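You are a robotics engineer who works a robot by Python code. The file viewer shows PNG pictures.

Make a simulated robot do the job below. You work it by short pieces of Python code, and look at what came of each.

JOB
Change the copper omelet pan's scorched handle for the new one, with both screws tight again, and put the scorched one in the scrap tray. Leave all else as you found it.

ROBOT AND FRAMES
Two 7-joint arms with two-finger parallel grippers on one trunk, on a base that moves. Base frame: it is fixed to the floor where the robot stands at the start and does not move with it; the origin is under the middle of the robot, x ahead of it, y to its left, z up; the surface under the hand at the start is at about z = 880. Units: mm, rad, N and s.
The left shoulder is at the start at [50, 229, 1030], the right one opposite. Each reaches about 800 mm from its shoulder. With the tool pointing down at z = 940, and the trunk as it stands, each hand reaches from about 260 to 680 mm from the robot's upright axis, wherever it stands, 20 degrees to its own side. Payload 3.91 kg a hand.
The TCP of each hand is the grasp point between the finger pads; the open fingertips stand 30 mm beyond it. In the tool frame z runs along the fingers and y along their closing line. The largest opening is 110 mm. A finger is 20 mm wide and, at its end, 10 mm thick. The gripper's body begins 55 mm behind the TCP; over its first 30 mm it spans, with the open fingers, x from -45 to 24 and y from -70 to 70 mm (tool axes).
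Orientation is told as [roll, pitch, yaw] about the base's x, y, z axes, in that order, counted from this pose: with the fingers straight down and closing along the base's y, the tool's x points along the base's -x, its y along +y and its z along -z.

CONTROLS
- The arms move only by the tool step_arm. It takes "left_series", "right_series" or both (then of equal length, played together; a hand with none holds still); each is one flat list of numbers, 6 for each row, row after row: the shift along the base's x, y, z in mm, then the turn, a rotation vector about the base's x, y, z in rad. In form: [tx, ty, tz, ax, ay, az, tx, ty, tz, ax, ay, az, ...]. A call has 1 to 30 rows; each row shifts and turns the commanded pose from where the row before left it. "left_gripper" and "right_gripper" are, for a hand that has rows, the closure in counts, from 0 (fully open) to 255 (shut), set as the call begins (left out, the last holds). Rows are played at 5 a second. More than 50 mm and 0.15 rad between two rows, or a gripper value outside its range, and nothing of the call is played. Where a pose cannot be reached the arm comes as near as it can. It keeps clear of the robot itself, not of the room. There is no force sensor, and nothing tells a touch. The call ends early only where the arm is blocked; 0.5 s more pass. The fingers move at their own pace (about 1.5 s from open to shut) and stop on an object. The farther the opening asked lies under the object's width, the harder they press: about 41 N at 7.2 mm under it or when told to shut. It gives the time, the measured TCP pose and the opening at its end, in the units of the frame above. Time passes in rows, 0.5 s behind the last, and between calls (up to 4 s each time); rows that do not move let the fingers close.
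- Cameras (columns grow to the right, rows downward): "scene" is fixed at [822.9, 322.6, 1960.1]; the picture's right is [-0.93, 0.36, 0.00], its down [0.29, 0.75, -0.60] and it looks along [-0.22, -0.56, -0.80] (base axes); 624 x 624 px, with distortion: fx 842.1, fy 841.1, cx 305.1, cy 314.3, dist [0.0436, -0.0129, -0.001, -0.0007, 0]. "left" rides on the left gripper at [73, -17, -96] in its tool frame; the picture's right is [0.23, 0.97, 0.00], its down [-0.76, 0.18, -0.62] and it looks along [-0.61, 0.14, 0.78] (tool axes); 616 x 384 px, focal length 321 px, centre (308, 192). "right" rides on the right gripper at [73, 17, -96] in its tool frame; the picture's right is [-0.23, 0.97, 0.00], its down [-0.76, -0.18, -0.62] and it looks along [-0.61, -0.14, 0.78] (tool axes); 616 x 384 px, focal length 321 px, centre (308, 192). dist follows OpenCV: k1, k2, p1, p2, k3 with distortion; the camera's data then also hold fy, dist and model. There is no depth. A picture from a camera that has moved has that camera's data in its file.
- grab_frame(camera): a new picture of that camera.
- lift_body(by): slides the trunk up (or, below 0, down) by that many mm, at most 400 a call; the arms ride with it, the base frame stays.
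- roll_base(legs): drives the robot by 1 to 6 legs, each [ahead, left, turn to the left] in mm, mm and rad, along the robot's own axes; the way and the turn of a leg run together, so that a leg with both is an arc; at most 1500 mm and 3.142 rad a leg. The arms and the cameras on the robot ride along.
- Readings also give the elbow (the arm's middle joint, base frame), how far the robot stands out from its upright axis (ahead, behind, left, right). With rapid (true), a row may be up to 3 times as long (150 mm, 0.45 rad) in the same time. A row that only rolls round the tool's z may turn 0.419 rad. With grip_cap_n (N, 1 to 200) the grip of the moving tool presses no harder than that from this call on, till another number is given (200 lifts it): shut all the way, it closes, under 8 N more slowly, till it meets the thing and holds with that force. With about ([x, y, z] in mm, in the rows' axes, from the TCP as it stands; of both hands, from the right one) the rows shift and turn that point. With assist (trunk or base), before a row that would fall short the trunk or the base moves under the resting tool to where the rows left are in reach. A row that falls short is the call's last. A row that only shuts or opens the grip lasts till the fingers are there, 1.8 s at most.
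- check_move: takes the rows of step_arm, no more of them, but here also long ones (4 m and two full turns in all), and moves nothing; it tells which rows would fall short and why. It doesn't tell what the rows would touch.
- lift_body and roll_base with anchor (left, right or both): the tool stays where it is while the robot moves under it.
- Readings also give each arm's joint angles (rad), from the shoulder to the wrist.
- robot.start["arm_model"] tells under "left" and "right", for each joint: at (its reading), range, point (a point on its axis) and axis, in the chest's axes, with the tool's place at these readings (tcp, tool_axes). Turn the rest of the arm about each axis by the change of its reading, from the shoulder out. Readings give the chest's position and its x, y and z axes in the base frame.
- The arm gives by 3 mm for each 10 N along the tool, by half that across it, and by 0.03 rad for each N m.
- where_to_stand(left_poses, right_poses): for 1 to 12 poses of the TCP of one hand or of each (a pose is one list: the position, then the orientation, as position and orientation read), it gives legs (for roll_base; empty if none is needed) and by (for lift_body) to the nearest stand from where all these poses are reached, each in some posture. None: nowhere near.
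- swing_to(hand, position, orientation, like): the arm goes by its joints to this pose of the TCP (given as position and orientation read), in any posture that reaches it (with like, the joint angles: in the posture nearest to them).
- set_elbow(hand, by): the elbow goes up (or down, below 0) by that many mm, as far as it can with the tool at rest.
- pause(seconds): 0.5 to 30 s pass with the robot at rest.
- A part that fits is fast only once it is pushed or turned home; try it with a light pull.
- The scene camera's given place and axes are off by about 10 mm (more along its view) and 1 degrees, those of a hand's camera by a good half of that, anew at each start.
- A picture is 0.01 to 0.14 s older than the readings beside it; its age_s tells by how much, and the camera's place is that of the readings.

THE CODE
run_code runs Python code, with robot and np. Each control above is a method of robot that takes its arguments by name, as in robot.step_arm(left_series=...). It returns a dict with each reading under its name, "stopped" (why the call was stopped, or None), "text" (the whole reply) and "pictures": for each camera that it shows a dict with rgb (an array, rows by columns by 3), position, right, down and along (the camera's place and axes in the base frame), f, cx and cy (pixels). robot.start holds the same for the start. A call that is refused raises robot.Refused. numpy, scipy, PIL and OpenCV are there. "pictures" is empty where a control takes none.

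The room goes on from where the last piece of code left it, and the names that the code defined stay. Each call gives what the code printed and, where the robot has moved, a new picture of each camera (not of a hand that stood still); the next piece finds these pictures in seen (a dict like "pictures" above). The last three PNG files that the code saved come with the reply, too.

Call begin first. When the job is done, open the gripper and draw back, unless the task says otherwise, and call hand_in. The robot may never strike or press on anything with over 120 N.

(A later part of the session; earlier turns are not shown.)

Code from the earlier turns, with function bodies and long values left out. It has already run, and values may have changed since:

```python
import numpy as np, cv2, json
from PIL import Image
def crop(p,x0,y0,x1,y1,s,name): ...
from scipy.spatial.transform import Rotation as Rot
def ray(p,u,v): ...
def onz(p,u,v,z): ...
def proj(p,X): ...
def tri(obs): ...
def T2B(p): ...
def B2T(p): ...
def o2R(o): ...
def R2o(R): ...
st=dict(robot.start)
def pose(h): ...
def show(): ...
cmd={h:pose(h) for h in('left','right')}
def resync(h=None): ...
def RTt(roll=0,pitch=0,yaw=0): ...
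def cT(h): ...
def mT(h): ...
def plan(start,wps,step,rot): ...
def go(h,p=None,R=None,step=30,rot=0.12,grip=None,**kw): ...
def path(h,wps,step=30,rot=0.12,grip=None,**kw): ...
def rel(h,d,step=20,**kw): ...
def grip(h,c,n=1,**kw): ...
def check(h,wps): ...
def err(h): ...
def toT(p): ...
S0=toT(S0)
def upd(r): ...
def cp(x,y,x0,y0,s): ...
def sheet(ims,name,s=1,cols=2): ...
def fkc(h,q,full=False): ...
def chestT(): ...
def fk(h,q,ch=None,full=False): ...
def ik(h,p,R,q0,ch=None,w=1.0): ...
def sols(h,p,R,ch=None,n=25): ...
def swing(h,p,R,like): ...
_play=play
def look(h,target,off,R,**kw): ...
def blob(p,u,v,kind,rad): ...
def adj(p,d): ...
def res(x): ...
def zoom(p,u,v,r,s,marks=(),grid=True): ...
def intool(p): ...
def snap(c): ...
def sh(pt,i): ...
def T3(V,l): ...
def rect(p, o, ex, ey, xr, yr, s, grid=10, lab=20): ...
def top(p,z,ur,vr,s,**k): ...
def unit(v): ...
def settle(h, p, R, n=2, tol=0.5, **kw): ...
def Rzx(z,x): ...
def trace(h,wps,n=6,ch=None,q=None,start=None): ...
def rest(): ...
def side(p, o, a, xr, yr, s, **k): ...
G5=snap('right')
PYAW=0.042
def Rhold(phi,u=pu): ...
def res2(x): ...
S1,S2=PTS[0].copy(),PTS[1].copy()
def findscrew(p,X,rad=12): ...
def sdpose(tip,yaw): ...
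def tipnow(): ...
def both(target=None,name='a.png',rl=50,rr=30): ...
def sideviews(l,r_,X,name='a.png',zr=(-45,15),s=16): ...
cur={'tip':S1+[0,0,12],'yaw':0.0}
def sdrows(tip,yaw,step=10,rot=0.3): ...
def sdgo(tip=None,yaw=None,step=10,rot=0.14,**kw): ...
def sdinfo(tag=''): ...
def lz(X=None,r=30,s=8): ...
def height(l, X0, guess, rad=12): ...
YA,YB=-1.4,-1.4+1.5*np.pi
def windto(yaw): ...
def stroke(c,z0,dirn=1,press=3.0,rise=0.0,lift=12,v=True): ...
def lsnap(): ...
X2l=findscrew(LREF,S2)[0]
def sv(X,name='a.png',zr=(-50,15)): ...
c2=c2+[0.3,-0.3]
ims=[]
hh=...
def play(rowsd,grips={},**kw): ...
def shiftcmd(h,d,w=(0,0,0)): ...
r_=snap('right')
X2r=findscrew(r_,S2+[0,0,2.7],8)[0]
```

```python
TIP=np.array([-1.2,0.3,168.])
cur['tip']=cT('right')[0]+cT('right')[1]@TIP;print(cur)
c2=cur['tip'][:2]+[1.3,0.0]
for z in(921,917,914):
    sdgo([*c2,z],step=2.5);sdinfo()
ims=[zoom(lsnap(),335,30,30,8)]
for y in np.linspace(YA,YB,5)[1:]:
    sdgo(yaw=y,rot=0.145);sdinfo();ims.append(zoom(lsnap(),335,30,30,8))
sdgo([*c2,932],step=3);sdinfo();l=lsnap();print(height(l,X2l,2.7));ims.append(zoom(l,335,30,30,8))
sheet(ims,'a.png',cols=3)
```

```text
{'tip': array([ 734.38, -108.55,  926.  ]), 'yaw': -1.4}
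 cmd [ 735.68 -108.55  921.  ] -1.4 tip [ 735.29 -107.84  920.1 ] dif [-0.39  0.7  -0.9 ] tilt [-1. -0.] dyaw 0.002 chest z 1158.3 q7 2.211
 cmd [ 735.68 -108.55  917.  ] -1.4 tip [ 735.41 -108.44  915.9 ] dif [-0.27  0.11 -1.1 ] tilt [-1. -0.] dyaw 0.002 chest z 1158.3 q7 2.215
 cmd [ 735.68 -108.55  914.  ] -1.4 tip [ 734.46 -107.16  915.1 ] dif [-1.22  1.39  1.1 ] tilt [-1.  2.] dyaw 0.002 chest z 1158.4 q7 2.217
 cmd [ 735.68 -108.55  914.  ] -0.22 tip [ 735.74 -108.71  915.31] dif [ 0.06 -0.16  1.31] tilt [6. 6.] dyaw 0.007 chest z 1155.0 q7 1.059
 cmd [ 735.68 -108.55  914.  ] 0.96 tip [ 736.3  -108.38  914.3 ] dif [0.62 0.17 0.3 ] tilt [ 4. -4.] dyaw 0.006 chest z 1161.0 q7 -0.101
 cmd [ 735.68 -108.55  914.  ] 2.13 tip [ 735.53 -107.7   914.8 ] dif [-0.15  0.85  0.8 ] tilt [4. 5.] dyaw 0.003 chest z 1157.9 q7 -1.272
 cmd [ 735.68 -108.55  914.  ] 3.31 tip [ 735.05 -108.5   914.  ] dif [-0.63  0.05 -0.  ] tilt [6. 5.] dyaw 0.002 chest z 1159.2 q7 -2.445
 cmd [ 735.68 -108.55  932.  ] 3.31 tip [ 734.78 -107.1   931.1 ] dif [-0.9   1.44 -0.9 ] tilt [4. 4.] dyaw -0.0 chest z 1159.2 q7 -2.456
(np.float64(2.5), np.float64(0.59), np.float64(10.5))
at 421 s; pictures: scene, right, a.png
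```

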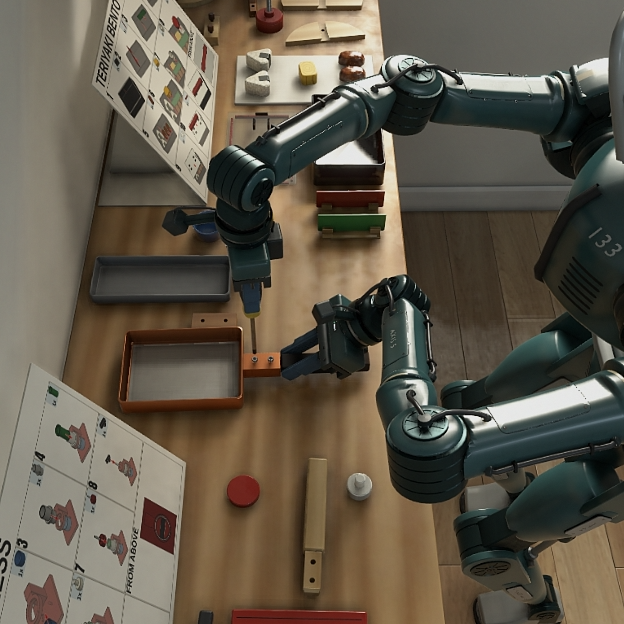

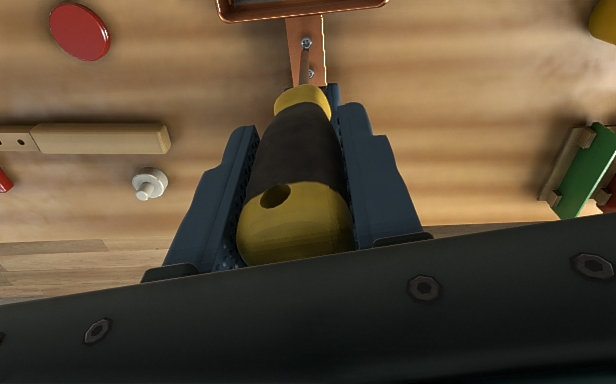

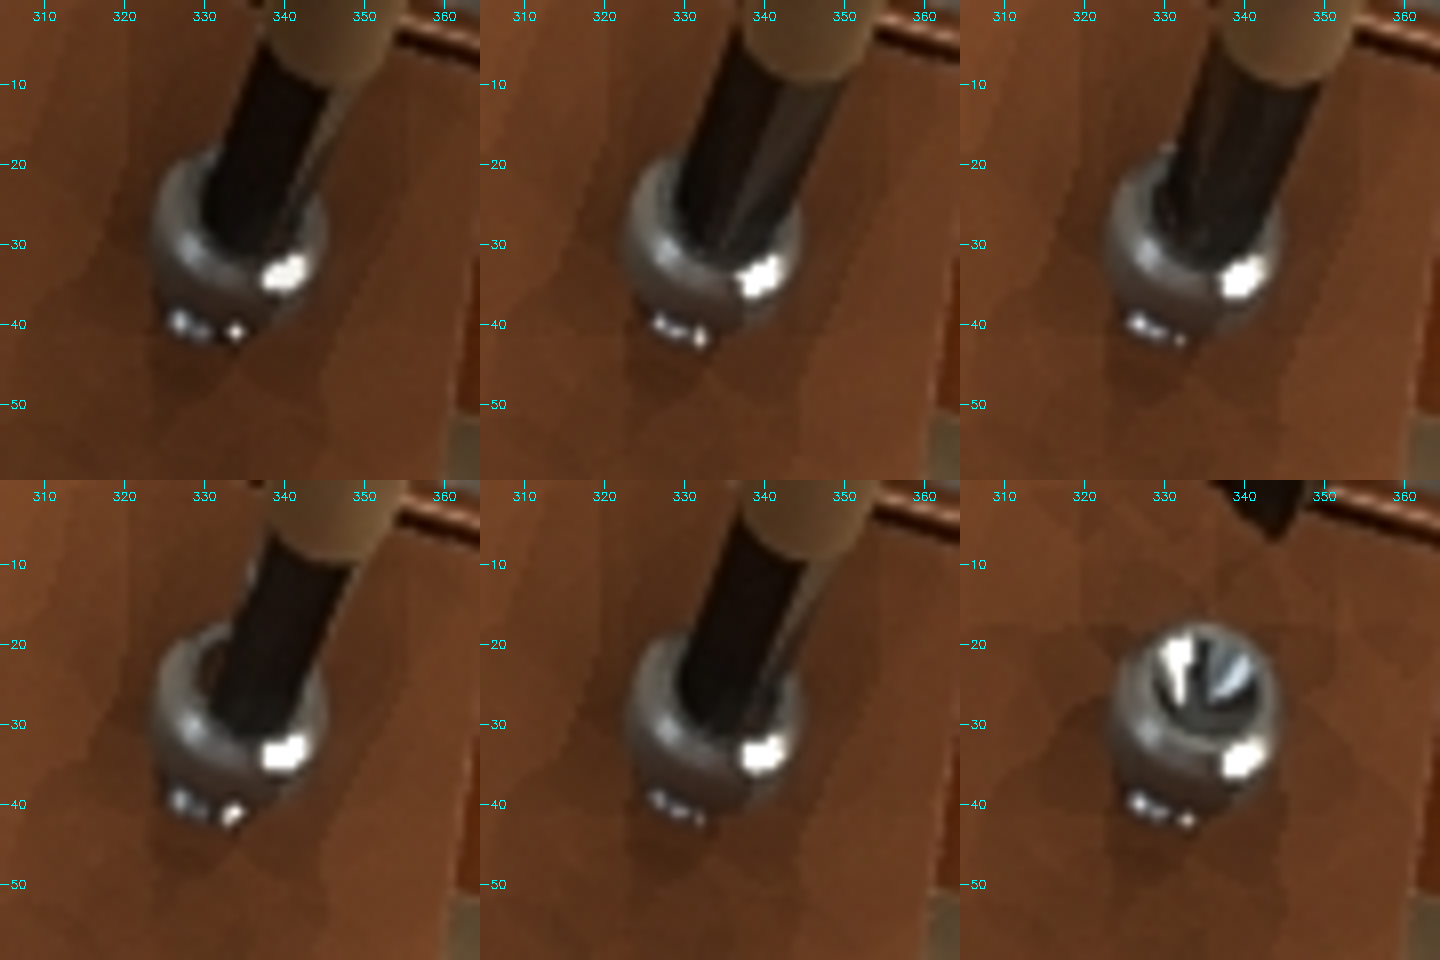

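```python
sdgo([*c2,1000],step=15);windto(0.6)
go('right',[560,-420,1230],RTt(0,0,0.3))
grip('left',140,n=3)
rel('left',[0,0,70],step=15)
go('left',[690,-30,1030],RTt(0,0,-np.pi+PYAW),rot=0.14);show()
r=upd(robot.roll_base(legs=[[25,-130,0]]));resync();show()
```

```text
left T [ 689.25  -29.23 1031.2 ] rpyT [-0.004, 0.0, -3.103] open 50.1 q [1.719, 0.476, -1.592, 1.475, 1.696, -1.634, -2.101] elbT [ 510.53  211.99 1201.2 ]
right T [ 559.43 -417.52 1230.3 ] rpyT [0.002, 0.004, 0.307] open 32.4 q [2.41, 0.948, -1.796, 1.735, 2.142, -1.946, 0.532] elbT [ 364.48 -608.38 1298.7 ]
t 432.3 baseT [ 180.1  -141.83] -0.003 chest [118.1, -195.7, 1157.6] out [610.0, 295.0, 415.0, 537.0]
left T [ 714.5  -162.08 1030.9 ] rpyT [-0.005, 0.004, -3.101] open 50.1 q [1.721, 0.476, -1.592, 1.477, 1.693, -1.634, -2.098] elbT [ 536.47   80.15 1197.4 ]
right T [ 585.28 -550.24 1230.3 ] rpyT [0.002, 0.004, 0.307] open 32.4 q [2.41, 0.948, -1.796, 1.735, 2.14, -1.946, 0.532] elbT [ 388.08 -744.51 1298.2 ]
t 434.2 baseT [ 201.94 -272.43] -0.004 chest [94.8, -328.2, 1157.8] out [610.0, 295.0, 415.0, 536.0]
at 434 s; pictures: scene, right, left
```

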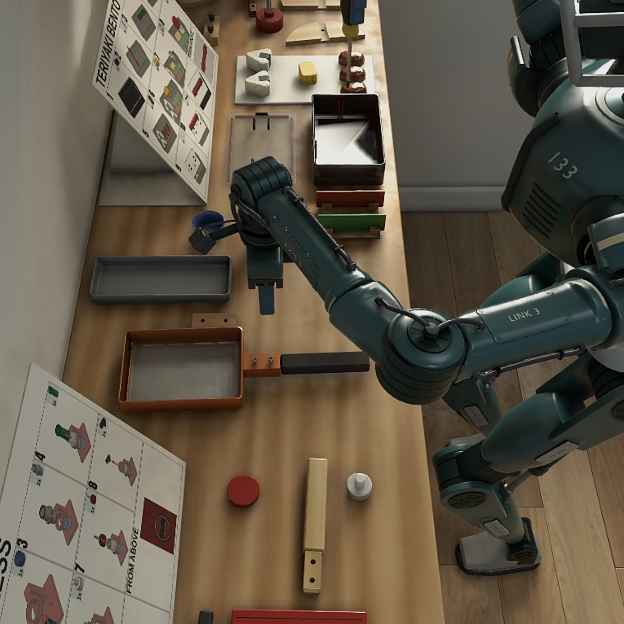

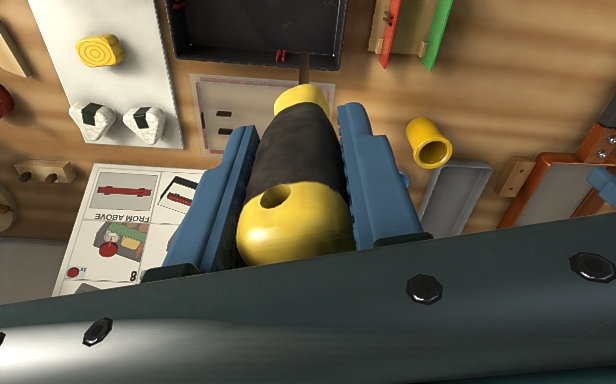

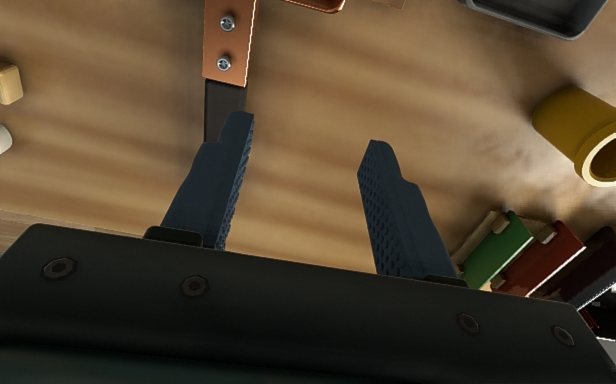

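```python
go('left',[722,-90,1000],RTt(0,0,-np.pi/2+PYAW),rot=0.14,grip=60)
go('left',[722,-85,950],RTt(0,-0.62,-np.pi/2+PYAW),step=15);rest();show()
V1=snap('left')
o=np.array([0,0,0.])+[0,S1[1]-S1[0]*np.tan(PYAW),0]
Image.fromarray(rect(V1,[0,o[1],0],[1,np.tan(PYAW),0],[0,0,-1],(680,770),(-935,-880),16,grid=2,lab=10)).save('a.png')
```

```text
left T [724.2  -84.98 948.5 ] rpyT [0.005, -0.621, -1.535] open 83.8 q [1.381, 0.892, -1.464, 1.508, 1.979, -1.164, -1.042] elbT [ 460.36  182.36 1123.8 ]
right T [ 583.92 -551.18 1228.7 ] rpyT [0.002, 0.004, 0.307] open 32.4 q [2.41, 0.948, -1.798, 1.735, 2.14, -1.946, 0.532] elbT [ 389.12 -748.4  1301.6 ]
t 439.3 baseT [ 201.99 -272.84] -0.004 chest [93.7, -330.0, 1159.2] out [576.0, 295.0, 522.0, 537.0]
at 439 s; pictures: scene, left, a.png
```

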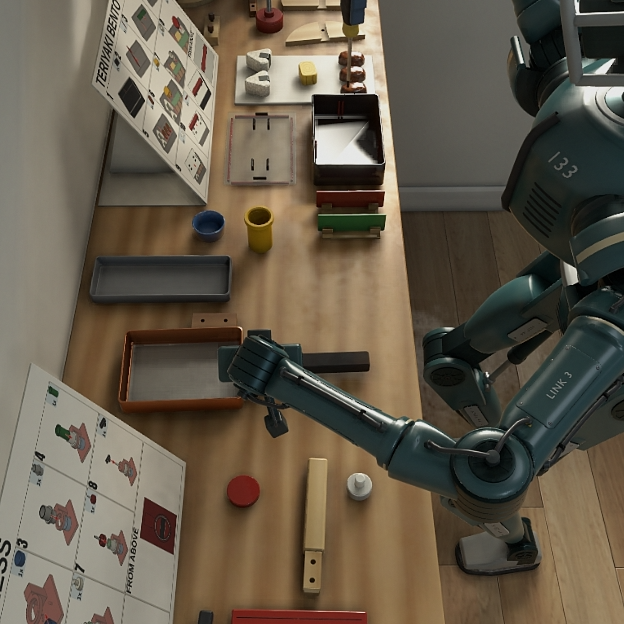

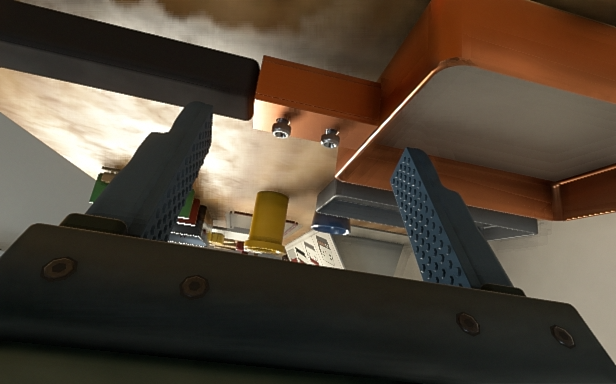

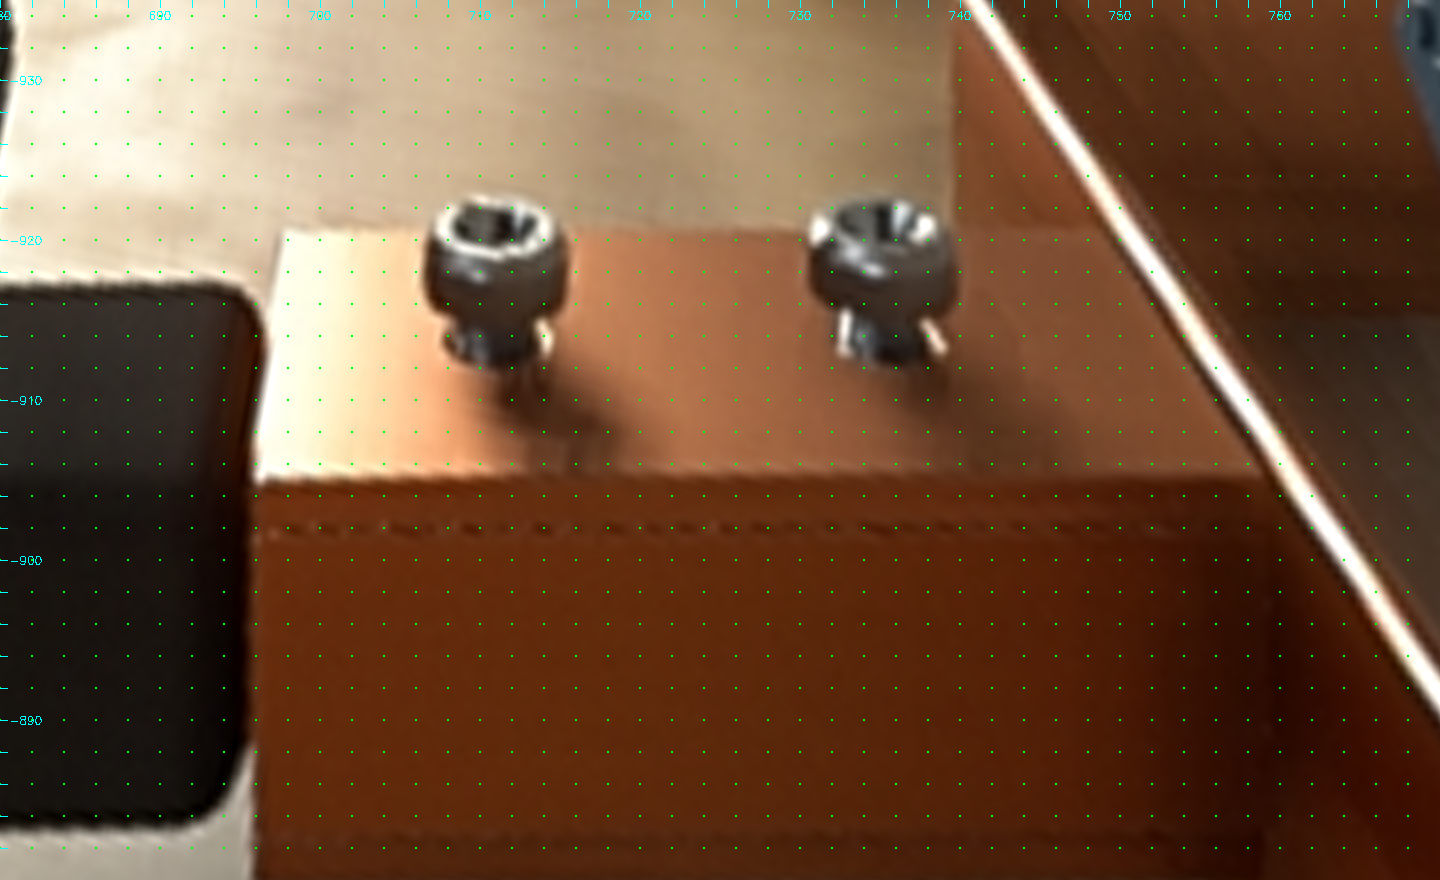

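```python
RV=RTt(0,0,PYAW)
go('left',[722,-85,990],RTt(0,-0.3,-np.pi/2+PYAW),step=15)
go('left',[S1[0],S1[1],990],RV,rot=0.14,grip=204)
go('left',[S1[0],S1[1],955],RV,step=10);rest();show();print(err('left'))
def toolview(p,pts,u=308,v=130,r=70,s=6):
    c=intool(p);return zoom(p,u,v,r,s,[proj(c,x) for x in pts])
def headtool(p,X,rad=13):
    Xw,uv,r_=findscrew(p,X,rad);t,R=p['tool'];return R.T@(Xw-t),Xw,np.round(uv,1),round(r_,1)
p=snap('left');w=st['left_opening']/2
print(headtool(p,S1+[0,0,2]),headtool(p,S2+[0,0,2]))
Image.fromarray(toolview(p,[[a*9.6,b*w,25.2] for a in(-1,1) for b in(-1,1)]+[[0,0,955-919]])).save('a.png')
```

```text
left T [ 709.42 -109.27  957.2 ] rpyT [0.0, 0.0, 0.042] open 22.5 q [1.62, 0.627, -1.688, 1.566, 1.611, -1.484, 0.977] elbT [ 515.55  119.71 1172.  ]
right T [ 583.92 -551.18 1228.7 ] rpyT [0.002, 0.004, 0.307] open 32.4 q [2.409, 0.951, -1.801, 1.742, 2.138, -1.939, 0.534] elbT [ 391.16 -747.84 1304.6 ]
t 445.0 baseT [ 201.99 -272.84] -0.004 chest [94.2, -329.0, 1160.3] out [554.0, 295.0, 460.0, 537.0]
(array([-1.15, -0.65,  2.2 ]), [-0.0, -0.0004, 0.0])
(array([-3.35,  1.82, 38.14]), array([ 712.69, -107.31,  919.06]), array([311.7, 136.6]), np.float64(9.6)) (array([-27.35,   1.28,  38.15]), array([ 736.7 , -106.85,  919.05]), array([299.8, 176.1]), np.float64(8.5))
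at 445 s; pictures: scene, left, a.png
```

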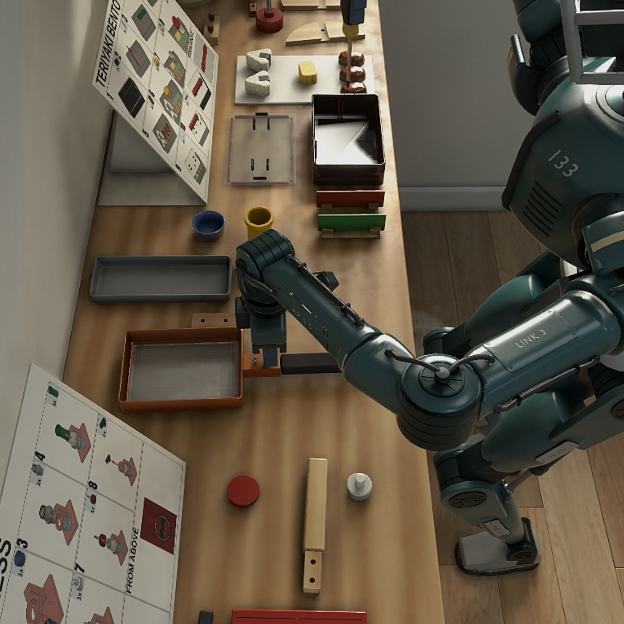

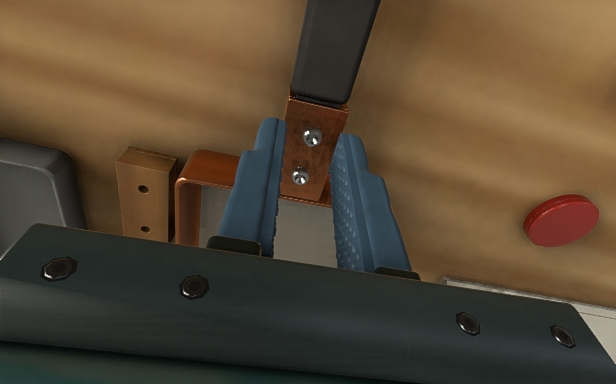

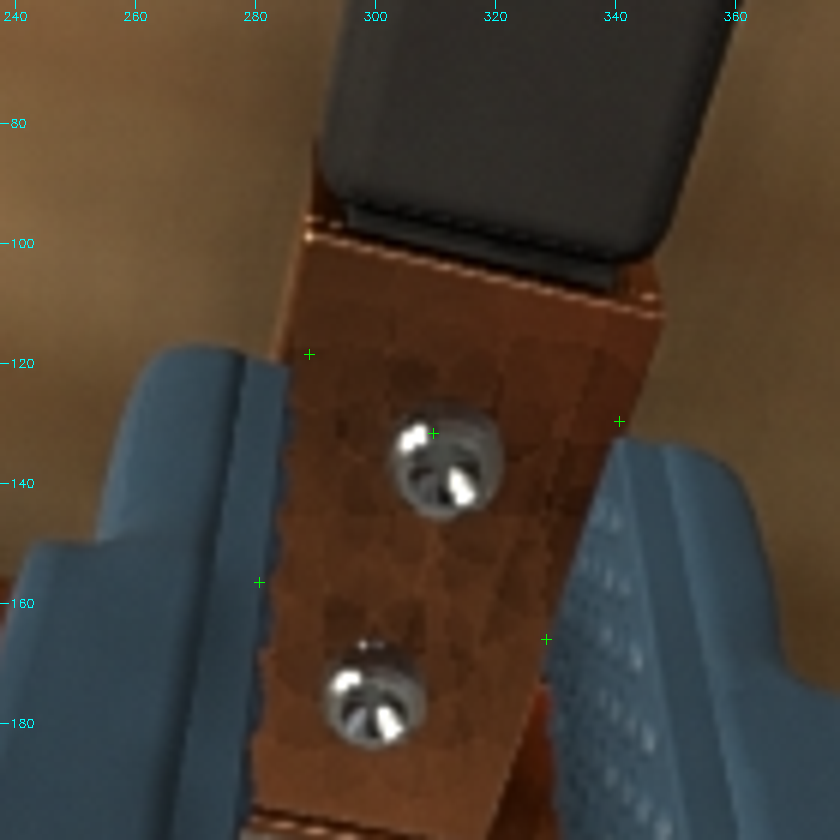

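```python
YC=-0.5
def centre(X,want=(0,YC),n=3,tol=0.5):
    for i in range(n):
        rest();p=snap('left');h=headtool(p,X)[0];d=np.r_[h[:2]-want,0];print('head in tool',h)
        if np.linalg.norm(d)<tol: break
        rel('left',p['tool'][1]@d)
    return h
centre(S1+[0,0,2],n=1)
z=mT('left')[0][2];rel('left',[0,0,946-z],step=4);centre(S1+[0,0,2],n=2);show()
for zt in(943,941):
    z=mT('left')[0][2];rel('left',[0,0,zt-z],step=2);rest();print(mT('left')[0],err('left'))
p=snap('left');print(headtool(p,S1+[0,0,2]));Image.fromarray(toolview(p,[[0,0,941-919]],v=150)).save('a.png')
```

```text
head in tool [-3.26  1.77 38.23]
head in tool [ 4.08  0.74 27.33]
head in tool [-1.48 -0.37 27.64]
left T [ 711.28 -106.54  944.  ] rpyT [0.001, 0.0, 0.04] open 22.5 q [1.599, 0.63, -1.693, 1.56, 1.593, -1.466, 0.97] elbT [ 517.72  120.75 1167.3 ]
right T [ 583.92 -551.18 1228.6 ] rpyT [0.002, 0.004, 0.307] open 32.4 q [2.409, 0.951, -1.801, 1.742, 2.138, -1.939, 0.534] elbT [ 391.16 -747.84 1304.6 ]
t 448.9 baseT [ 201.99 -272.84] -0.004 chest [94.2, -329.0, 1160.3] out [555.0, 295.0, 461.0, 537.0]
[ 711.8  -107.09  944.  ] (array([ 0.81, -2.15, -0.3 ]), [0.001, -0.0004, -0.002])
[ 711.51 -106.02  943.  ] (array([ 0.52, -1.09,  1.7 ]), [0.001, -0.0004, -0.002])
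(array([ 0.38, -0.98, 23.94]), array([ 711.17, -106.99,  919.06]), array([305.1, 149.7]), np.float64(9.8))
at 451 s; pictures: scene, left, a.png
```

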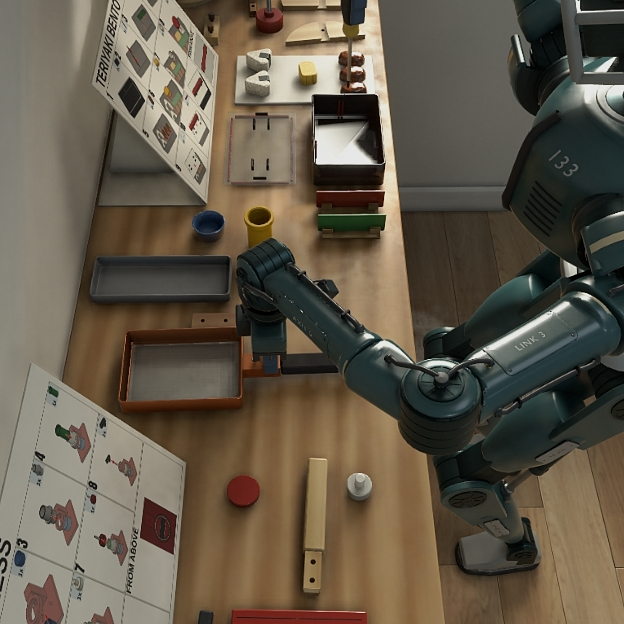

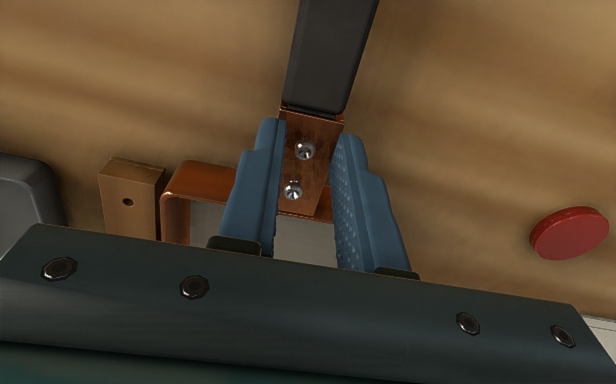

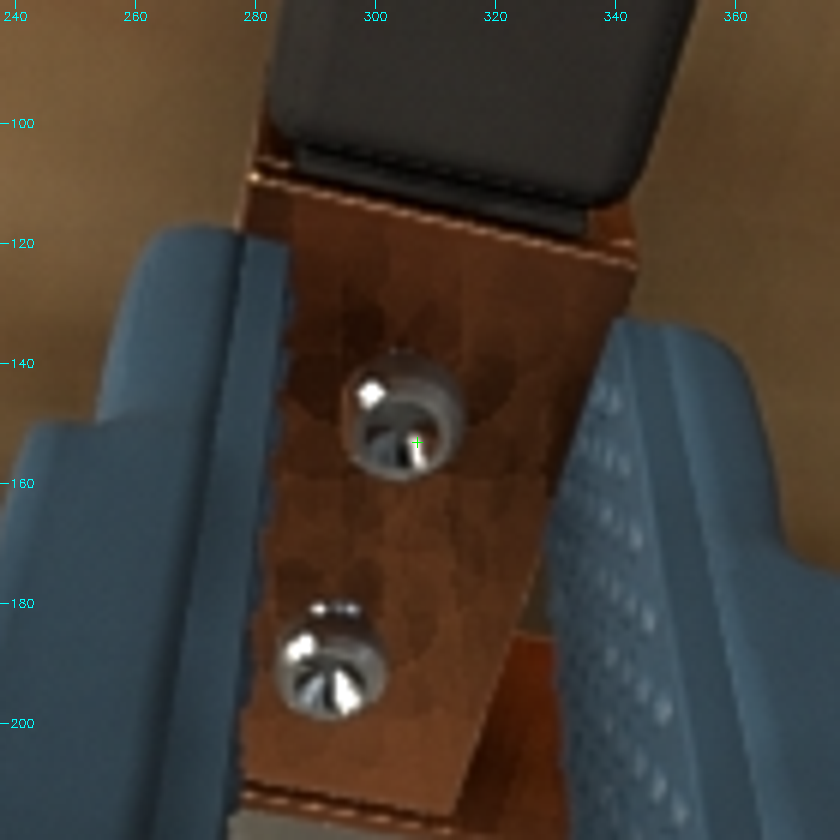

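```python
print(mT('left')[0],cT('left')[0])
rel('left',[0,0,-2],step=2);rest();print(mT('left')[0],err('left'));p2=snap('left');print(headtool(p2,S1+[0,0,2]))
sheet([toolview(p,[],v=150),toolview(p2,[],v=150)],'a.png')
```

```text
[ 711.51 -106.02  943.  ] [ 710.99 -104.93  941.3 ]
[ 711.49 -106.24  943.  ] (array([ 0.49, -1.31,  3.7 ]), [0.0001, -0.0044, 0.001])
(array([ 0.59, -0.8 , 23.94]), array([ 711.02, -107.06,  919.06]), array([305.3, 149.6]), np.float64(9.8))
at 452 s; pictures: scene, a.png
```

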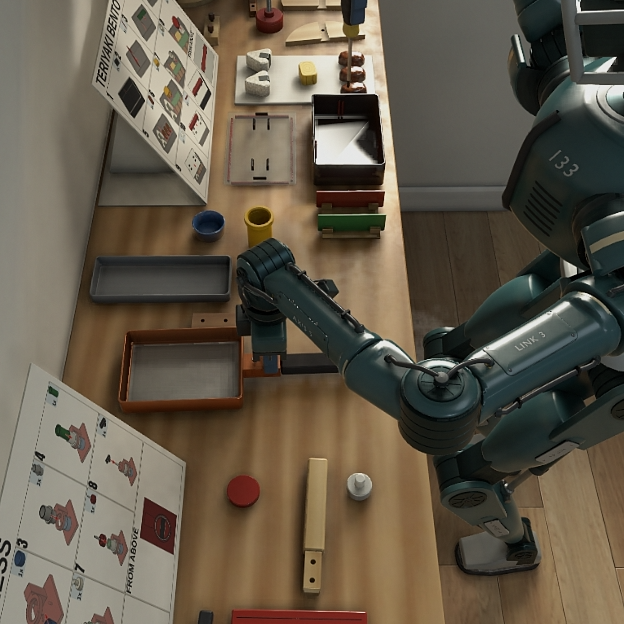

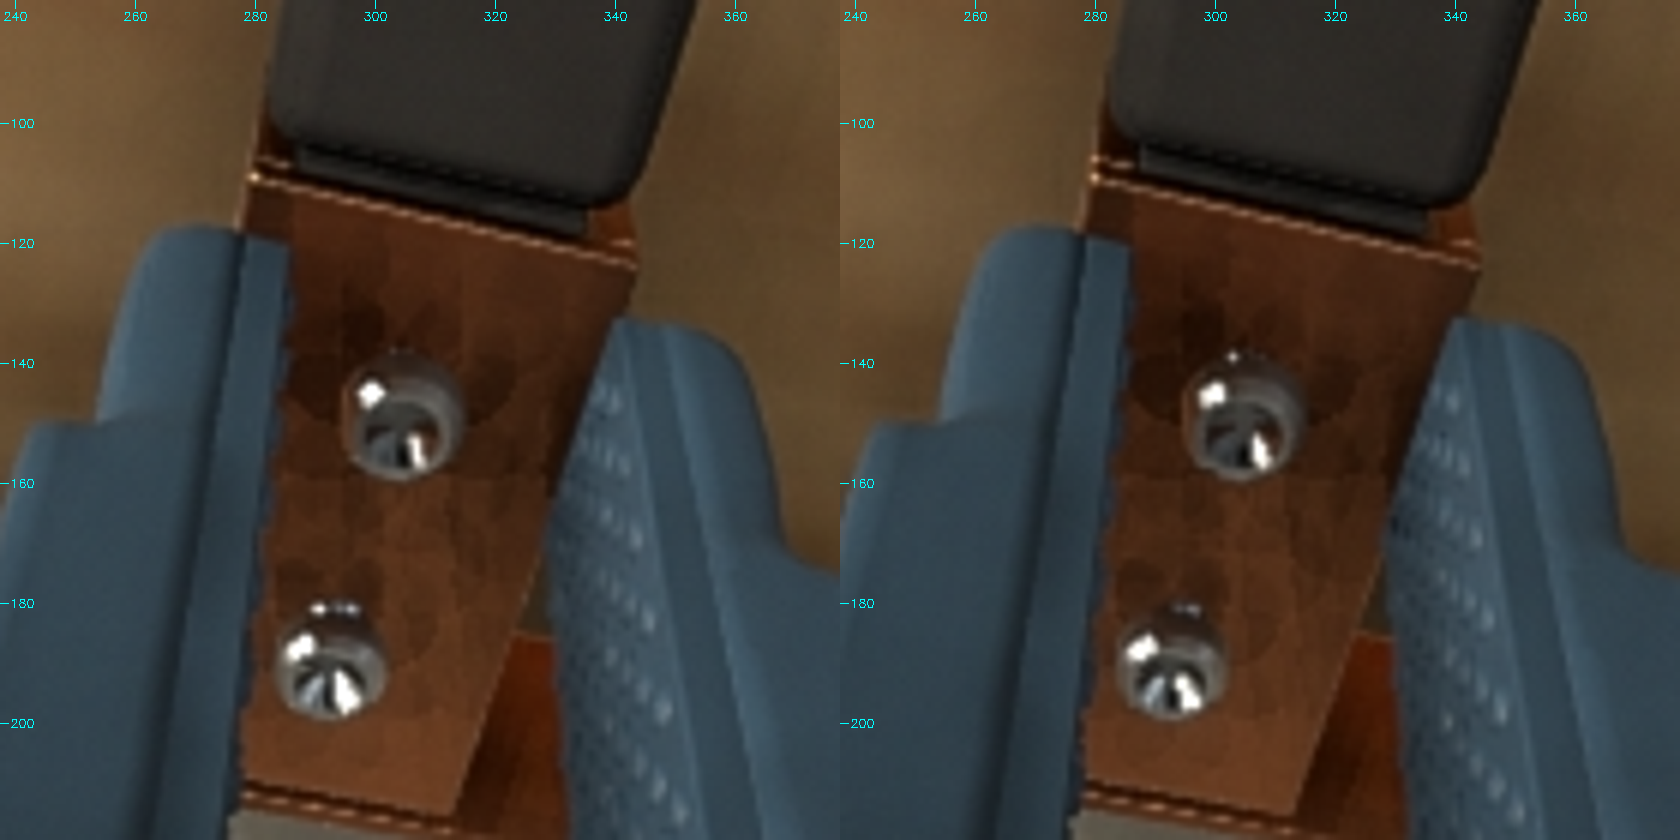

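```python
rel('left',[0,0,-1.5],step=2);rest();print(mT('left')[0],err('left'));p3=snap('left');print(headtool(p3,S1+[0,0,2]))
s3=snap('scene')
sheet([toolview(p2,[],v=150),toolview(p3,[],v=150)],'a.png')
sheet([zoom(S0,250,370,140,3),zoom(s3,250,370,140,3)],'b.png')
```

```text
[ 711.49 -106.24  943.  ] (array([ 0.49, -1.31,  5.2 ]), [-0.0009, -0.0045, 0.001])
(array([ 0.54, -0.77, 23.94]), array([ 711.08, -107.05,  919.06]), array([305.3, 149.7]), np.float64(9.8))
at 453 s; pictures: scene, a.png, b.png
```

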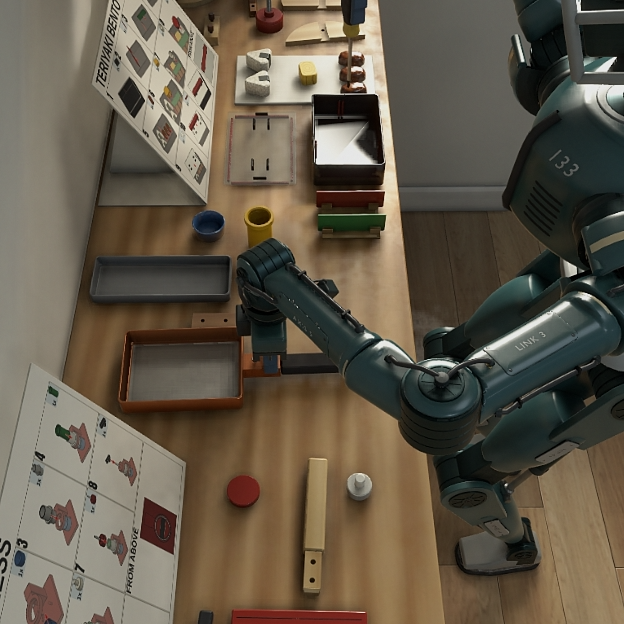

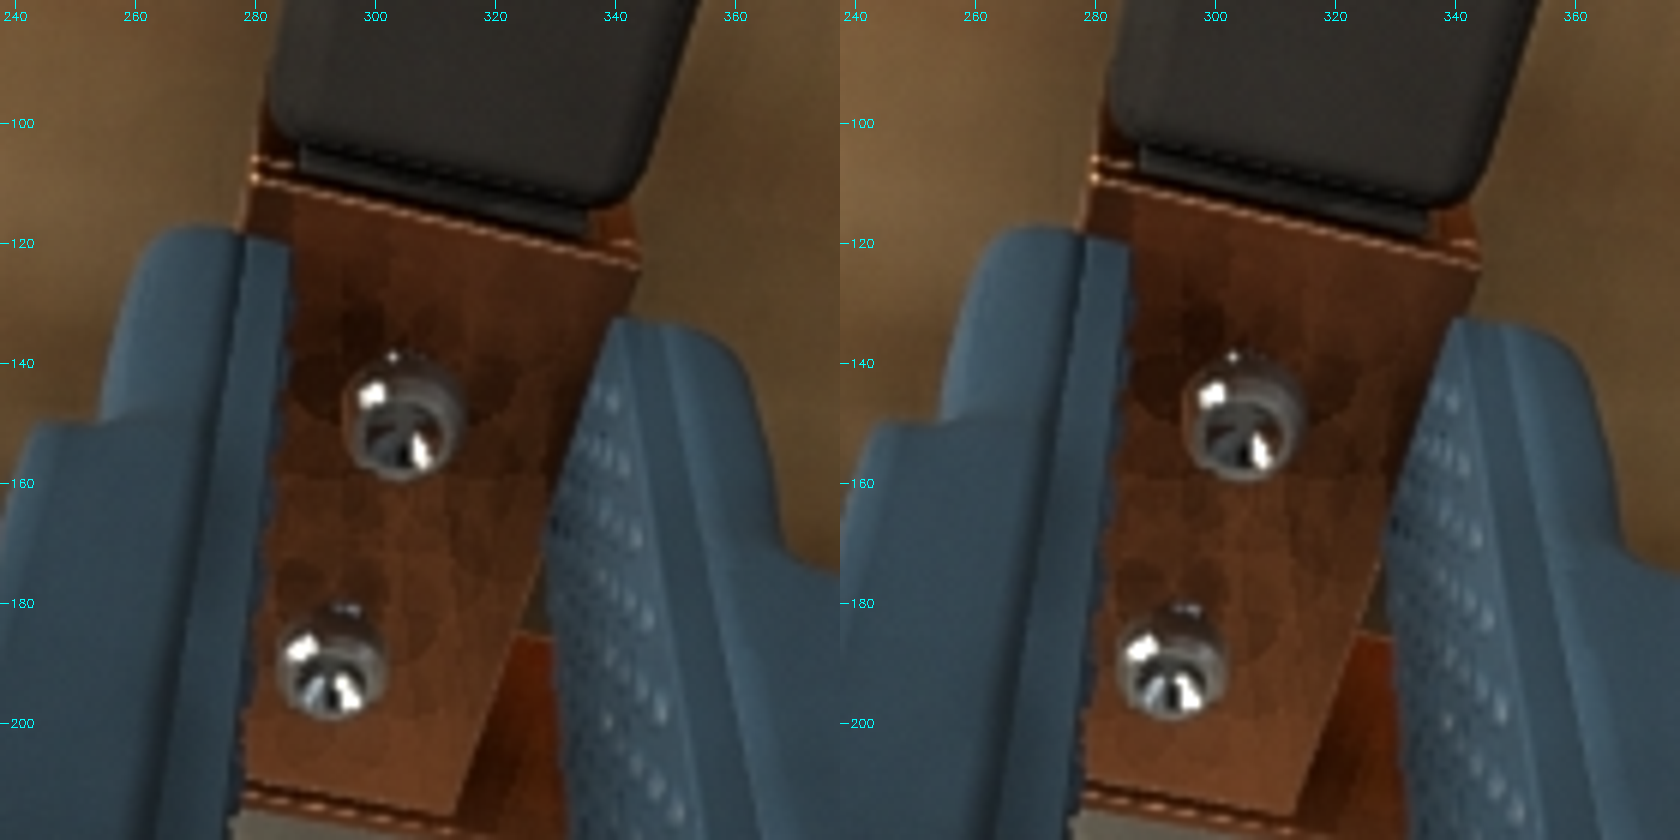

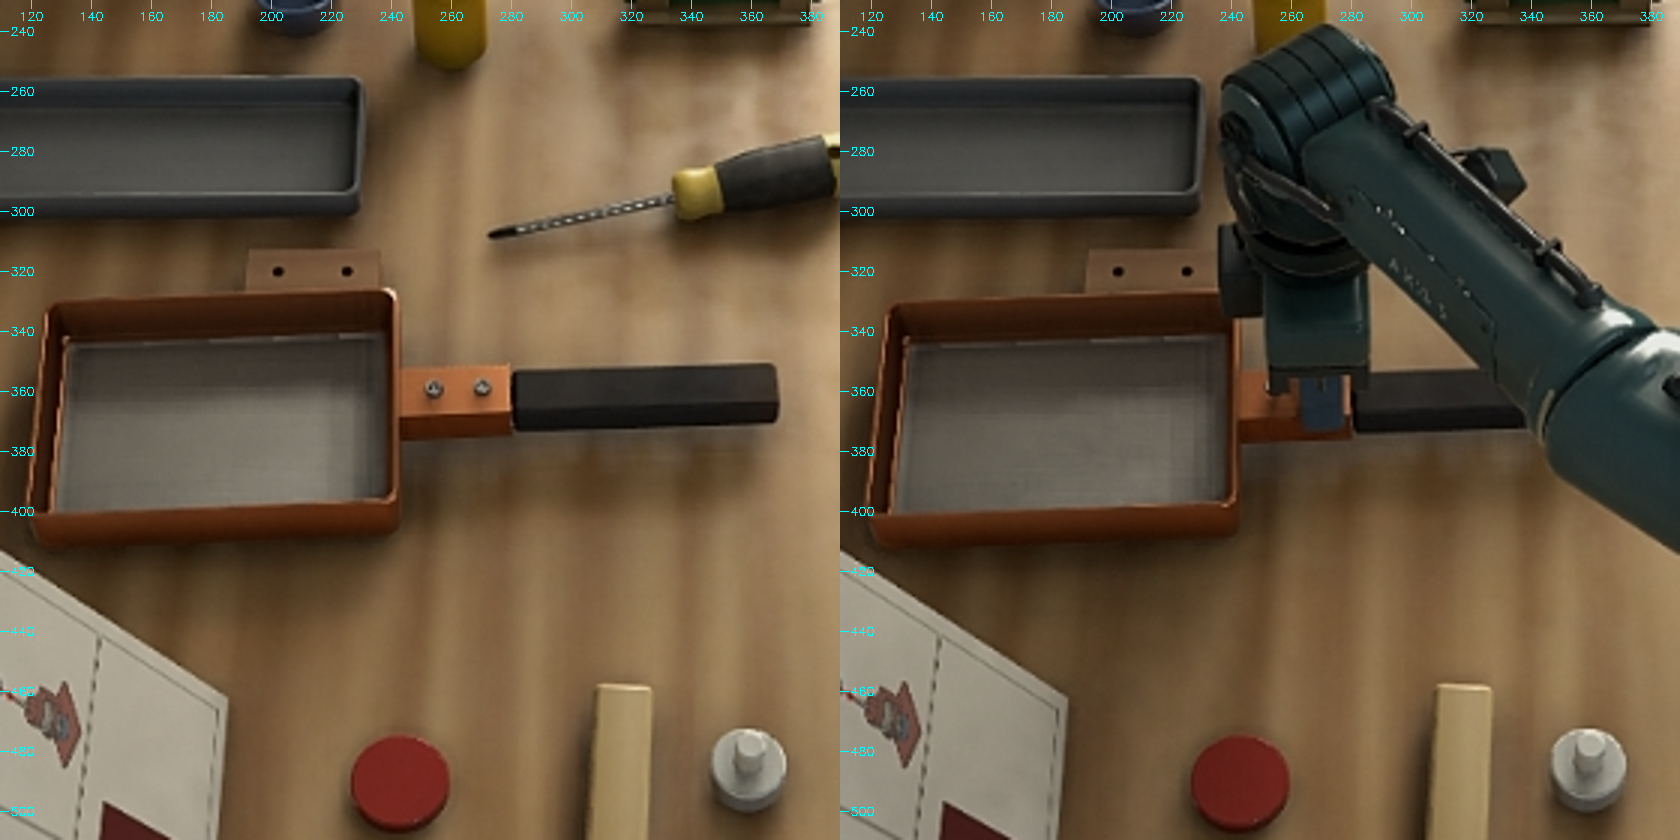

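```python
rel('left',[0,0,5.7],step=2);rest();print(mT('left')[0],err('left'));p0=snap('left');print(headtool(p0,S1+[0,0,2]))
grip('left',255,n=7,grip_cap_n=25);print(st['left_opening'],mT('left')[0]);p1=snap('left');PICK1=mT('left')
rel('left',[0,0,6],step=1.5);print(st['left_opening'],mT('left')[0]);p2=snap('left')
rel('left',[0,0,8],step=2);print(st['left_opening'],mT('left')[0]);p3=snap('left')
sheet([toolview(p,[],v=130,r=60,s=6) for p in(p0,p1,p2,p3)],'a.png')
```

```text
[ 711.49 -106.24  943.  ] (array([ 0.49, -1.31, -0.5 ]), [-0.001, -0.0005, -0.002])
(array([ 0.44, -0.81, 23.94]), array([ 711.08, -107.1 ,  919.06]), array([305.2, 149.7]), np.float64(9.9))
8.1 [ 712.21 -106.18  943.2 ]
8.1 [ 711.1  -105.22  949.7 ]
8.1 [ 710.85 -106.27  957.9 ]
at 459 s; pictures: scene, left, a.png
```

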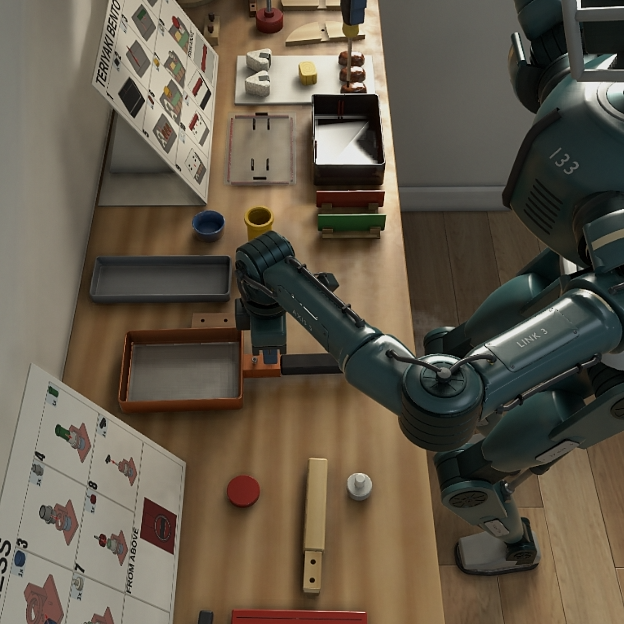

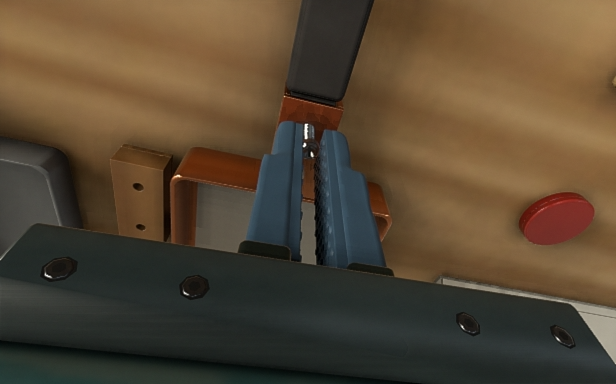

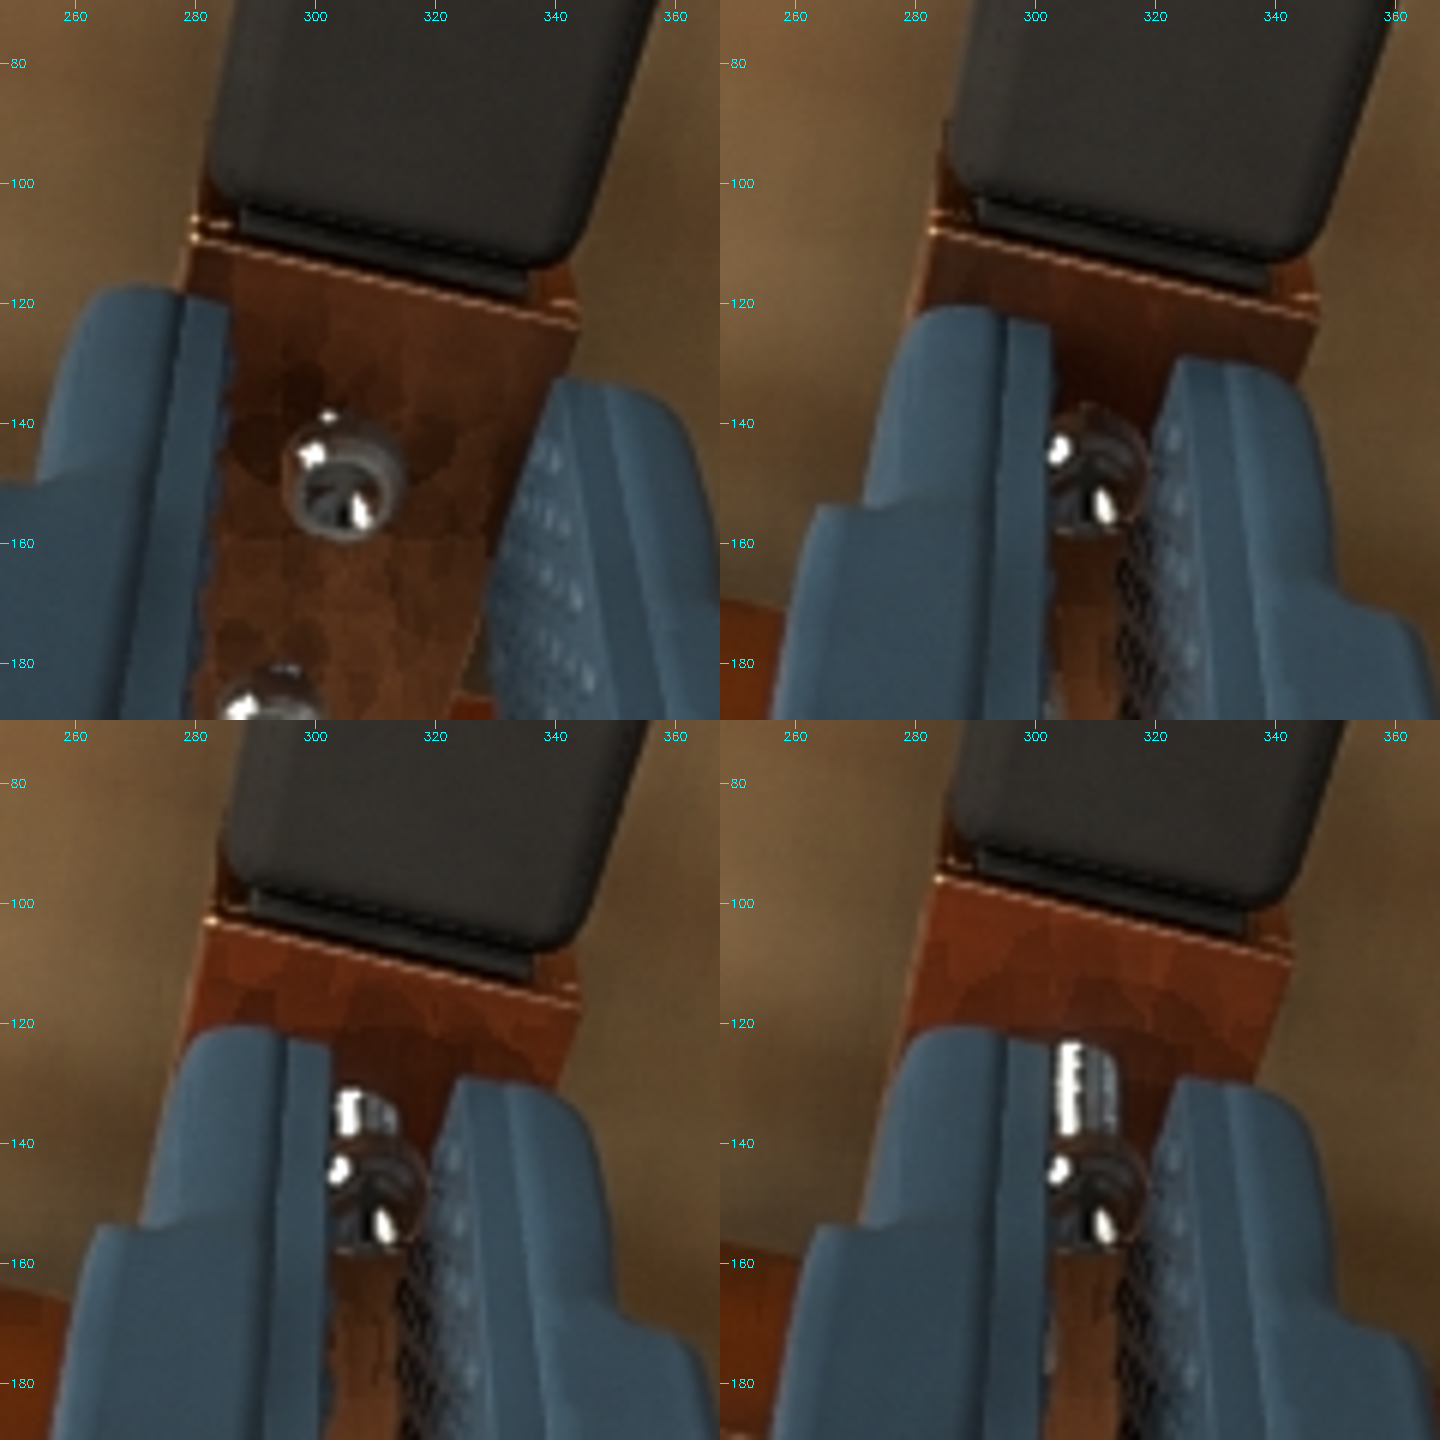

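```python
ps=[]
for d in(6,8,12,15):
    rel('left',[0,0,d],step=3);print(st['left_opening'],mT('left')[0]);ps.append(snap('left'))
sheet([toolview(p,[],v=120,r=60,s=6) for p in ps],'a.png')
c=intool(ps[-1])
for z in(24,30,35,40,45,50,55): print(z,proj(c,[0.5,0.6,z]))
```

```text
8.1 [ 711.95 -107.46  962.6 ]
8.1 [ 710.66 -105.49  972.6 ]
8.1 [ 710.   -105.42  983.5 ]
8.1 [ 711.21 -106.35  997.3 ]
24 [307.68 147.52]
30 [307.66 140.82]
35 [307.65 135.55]
40 [307.64 130.54]
45 [307.63 125.78]
50 [307.62 121.24]
55 [307.61 116.92]
at 463 s; pictures: scene, left, a.png
```

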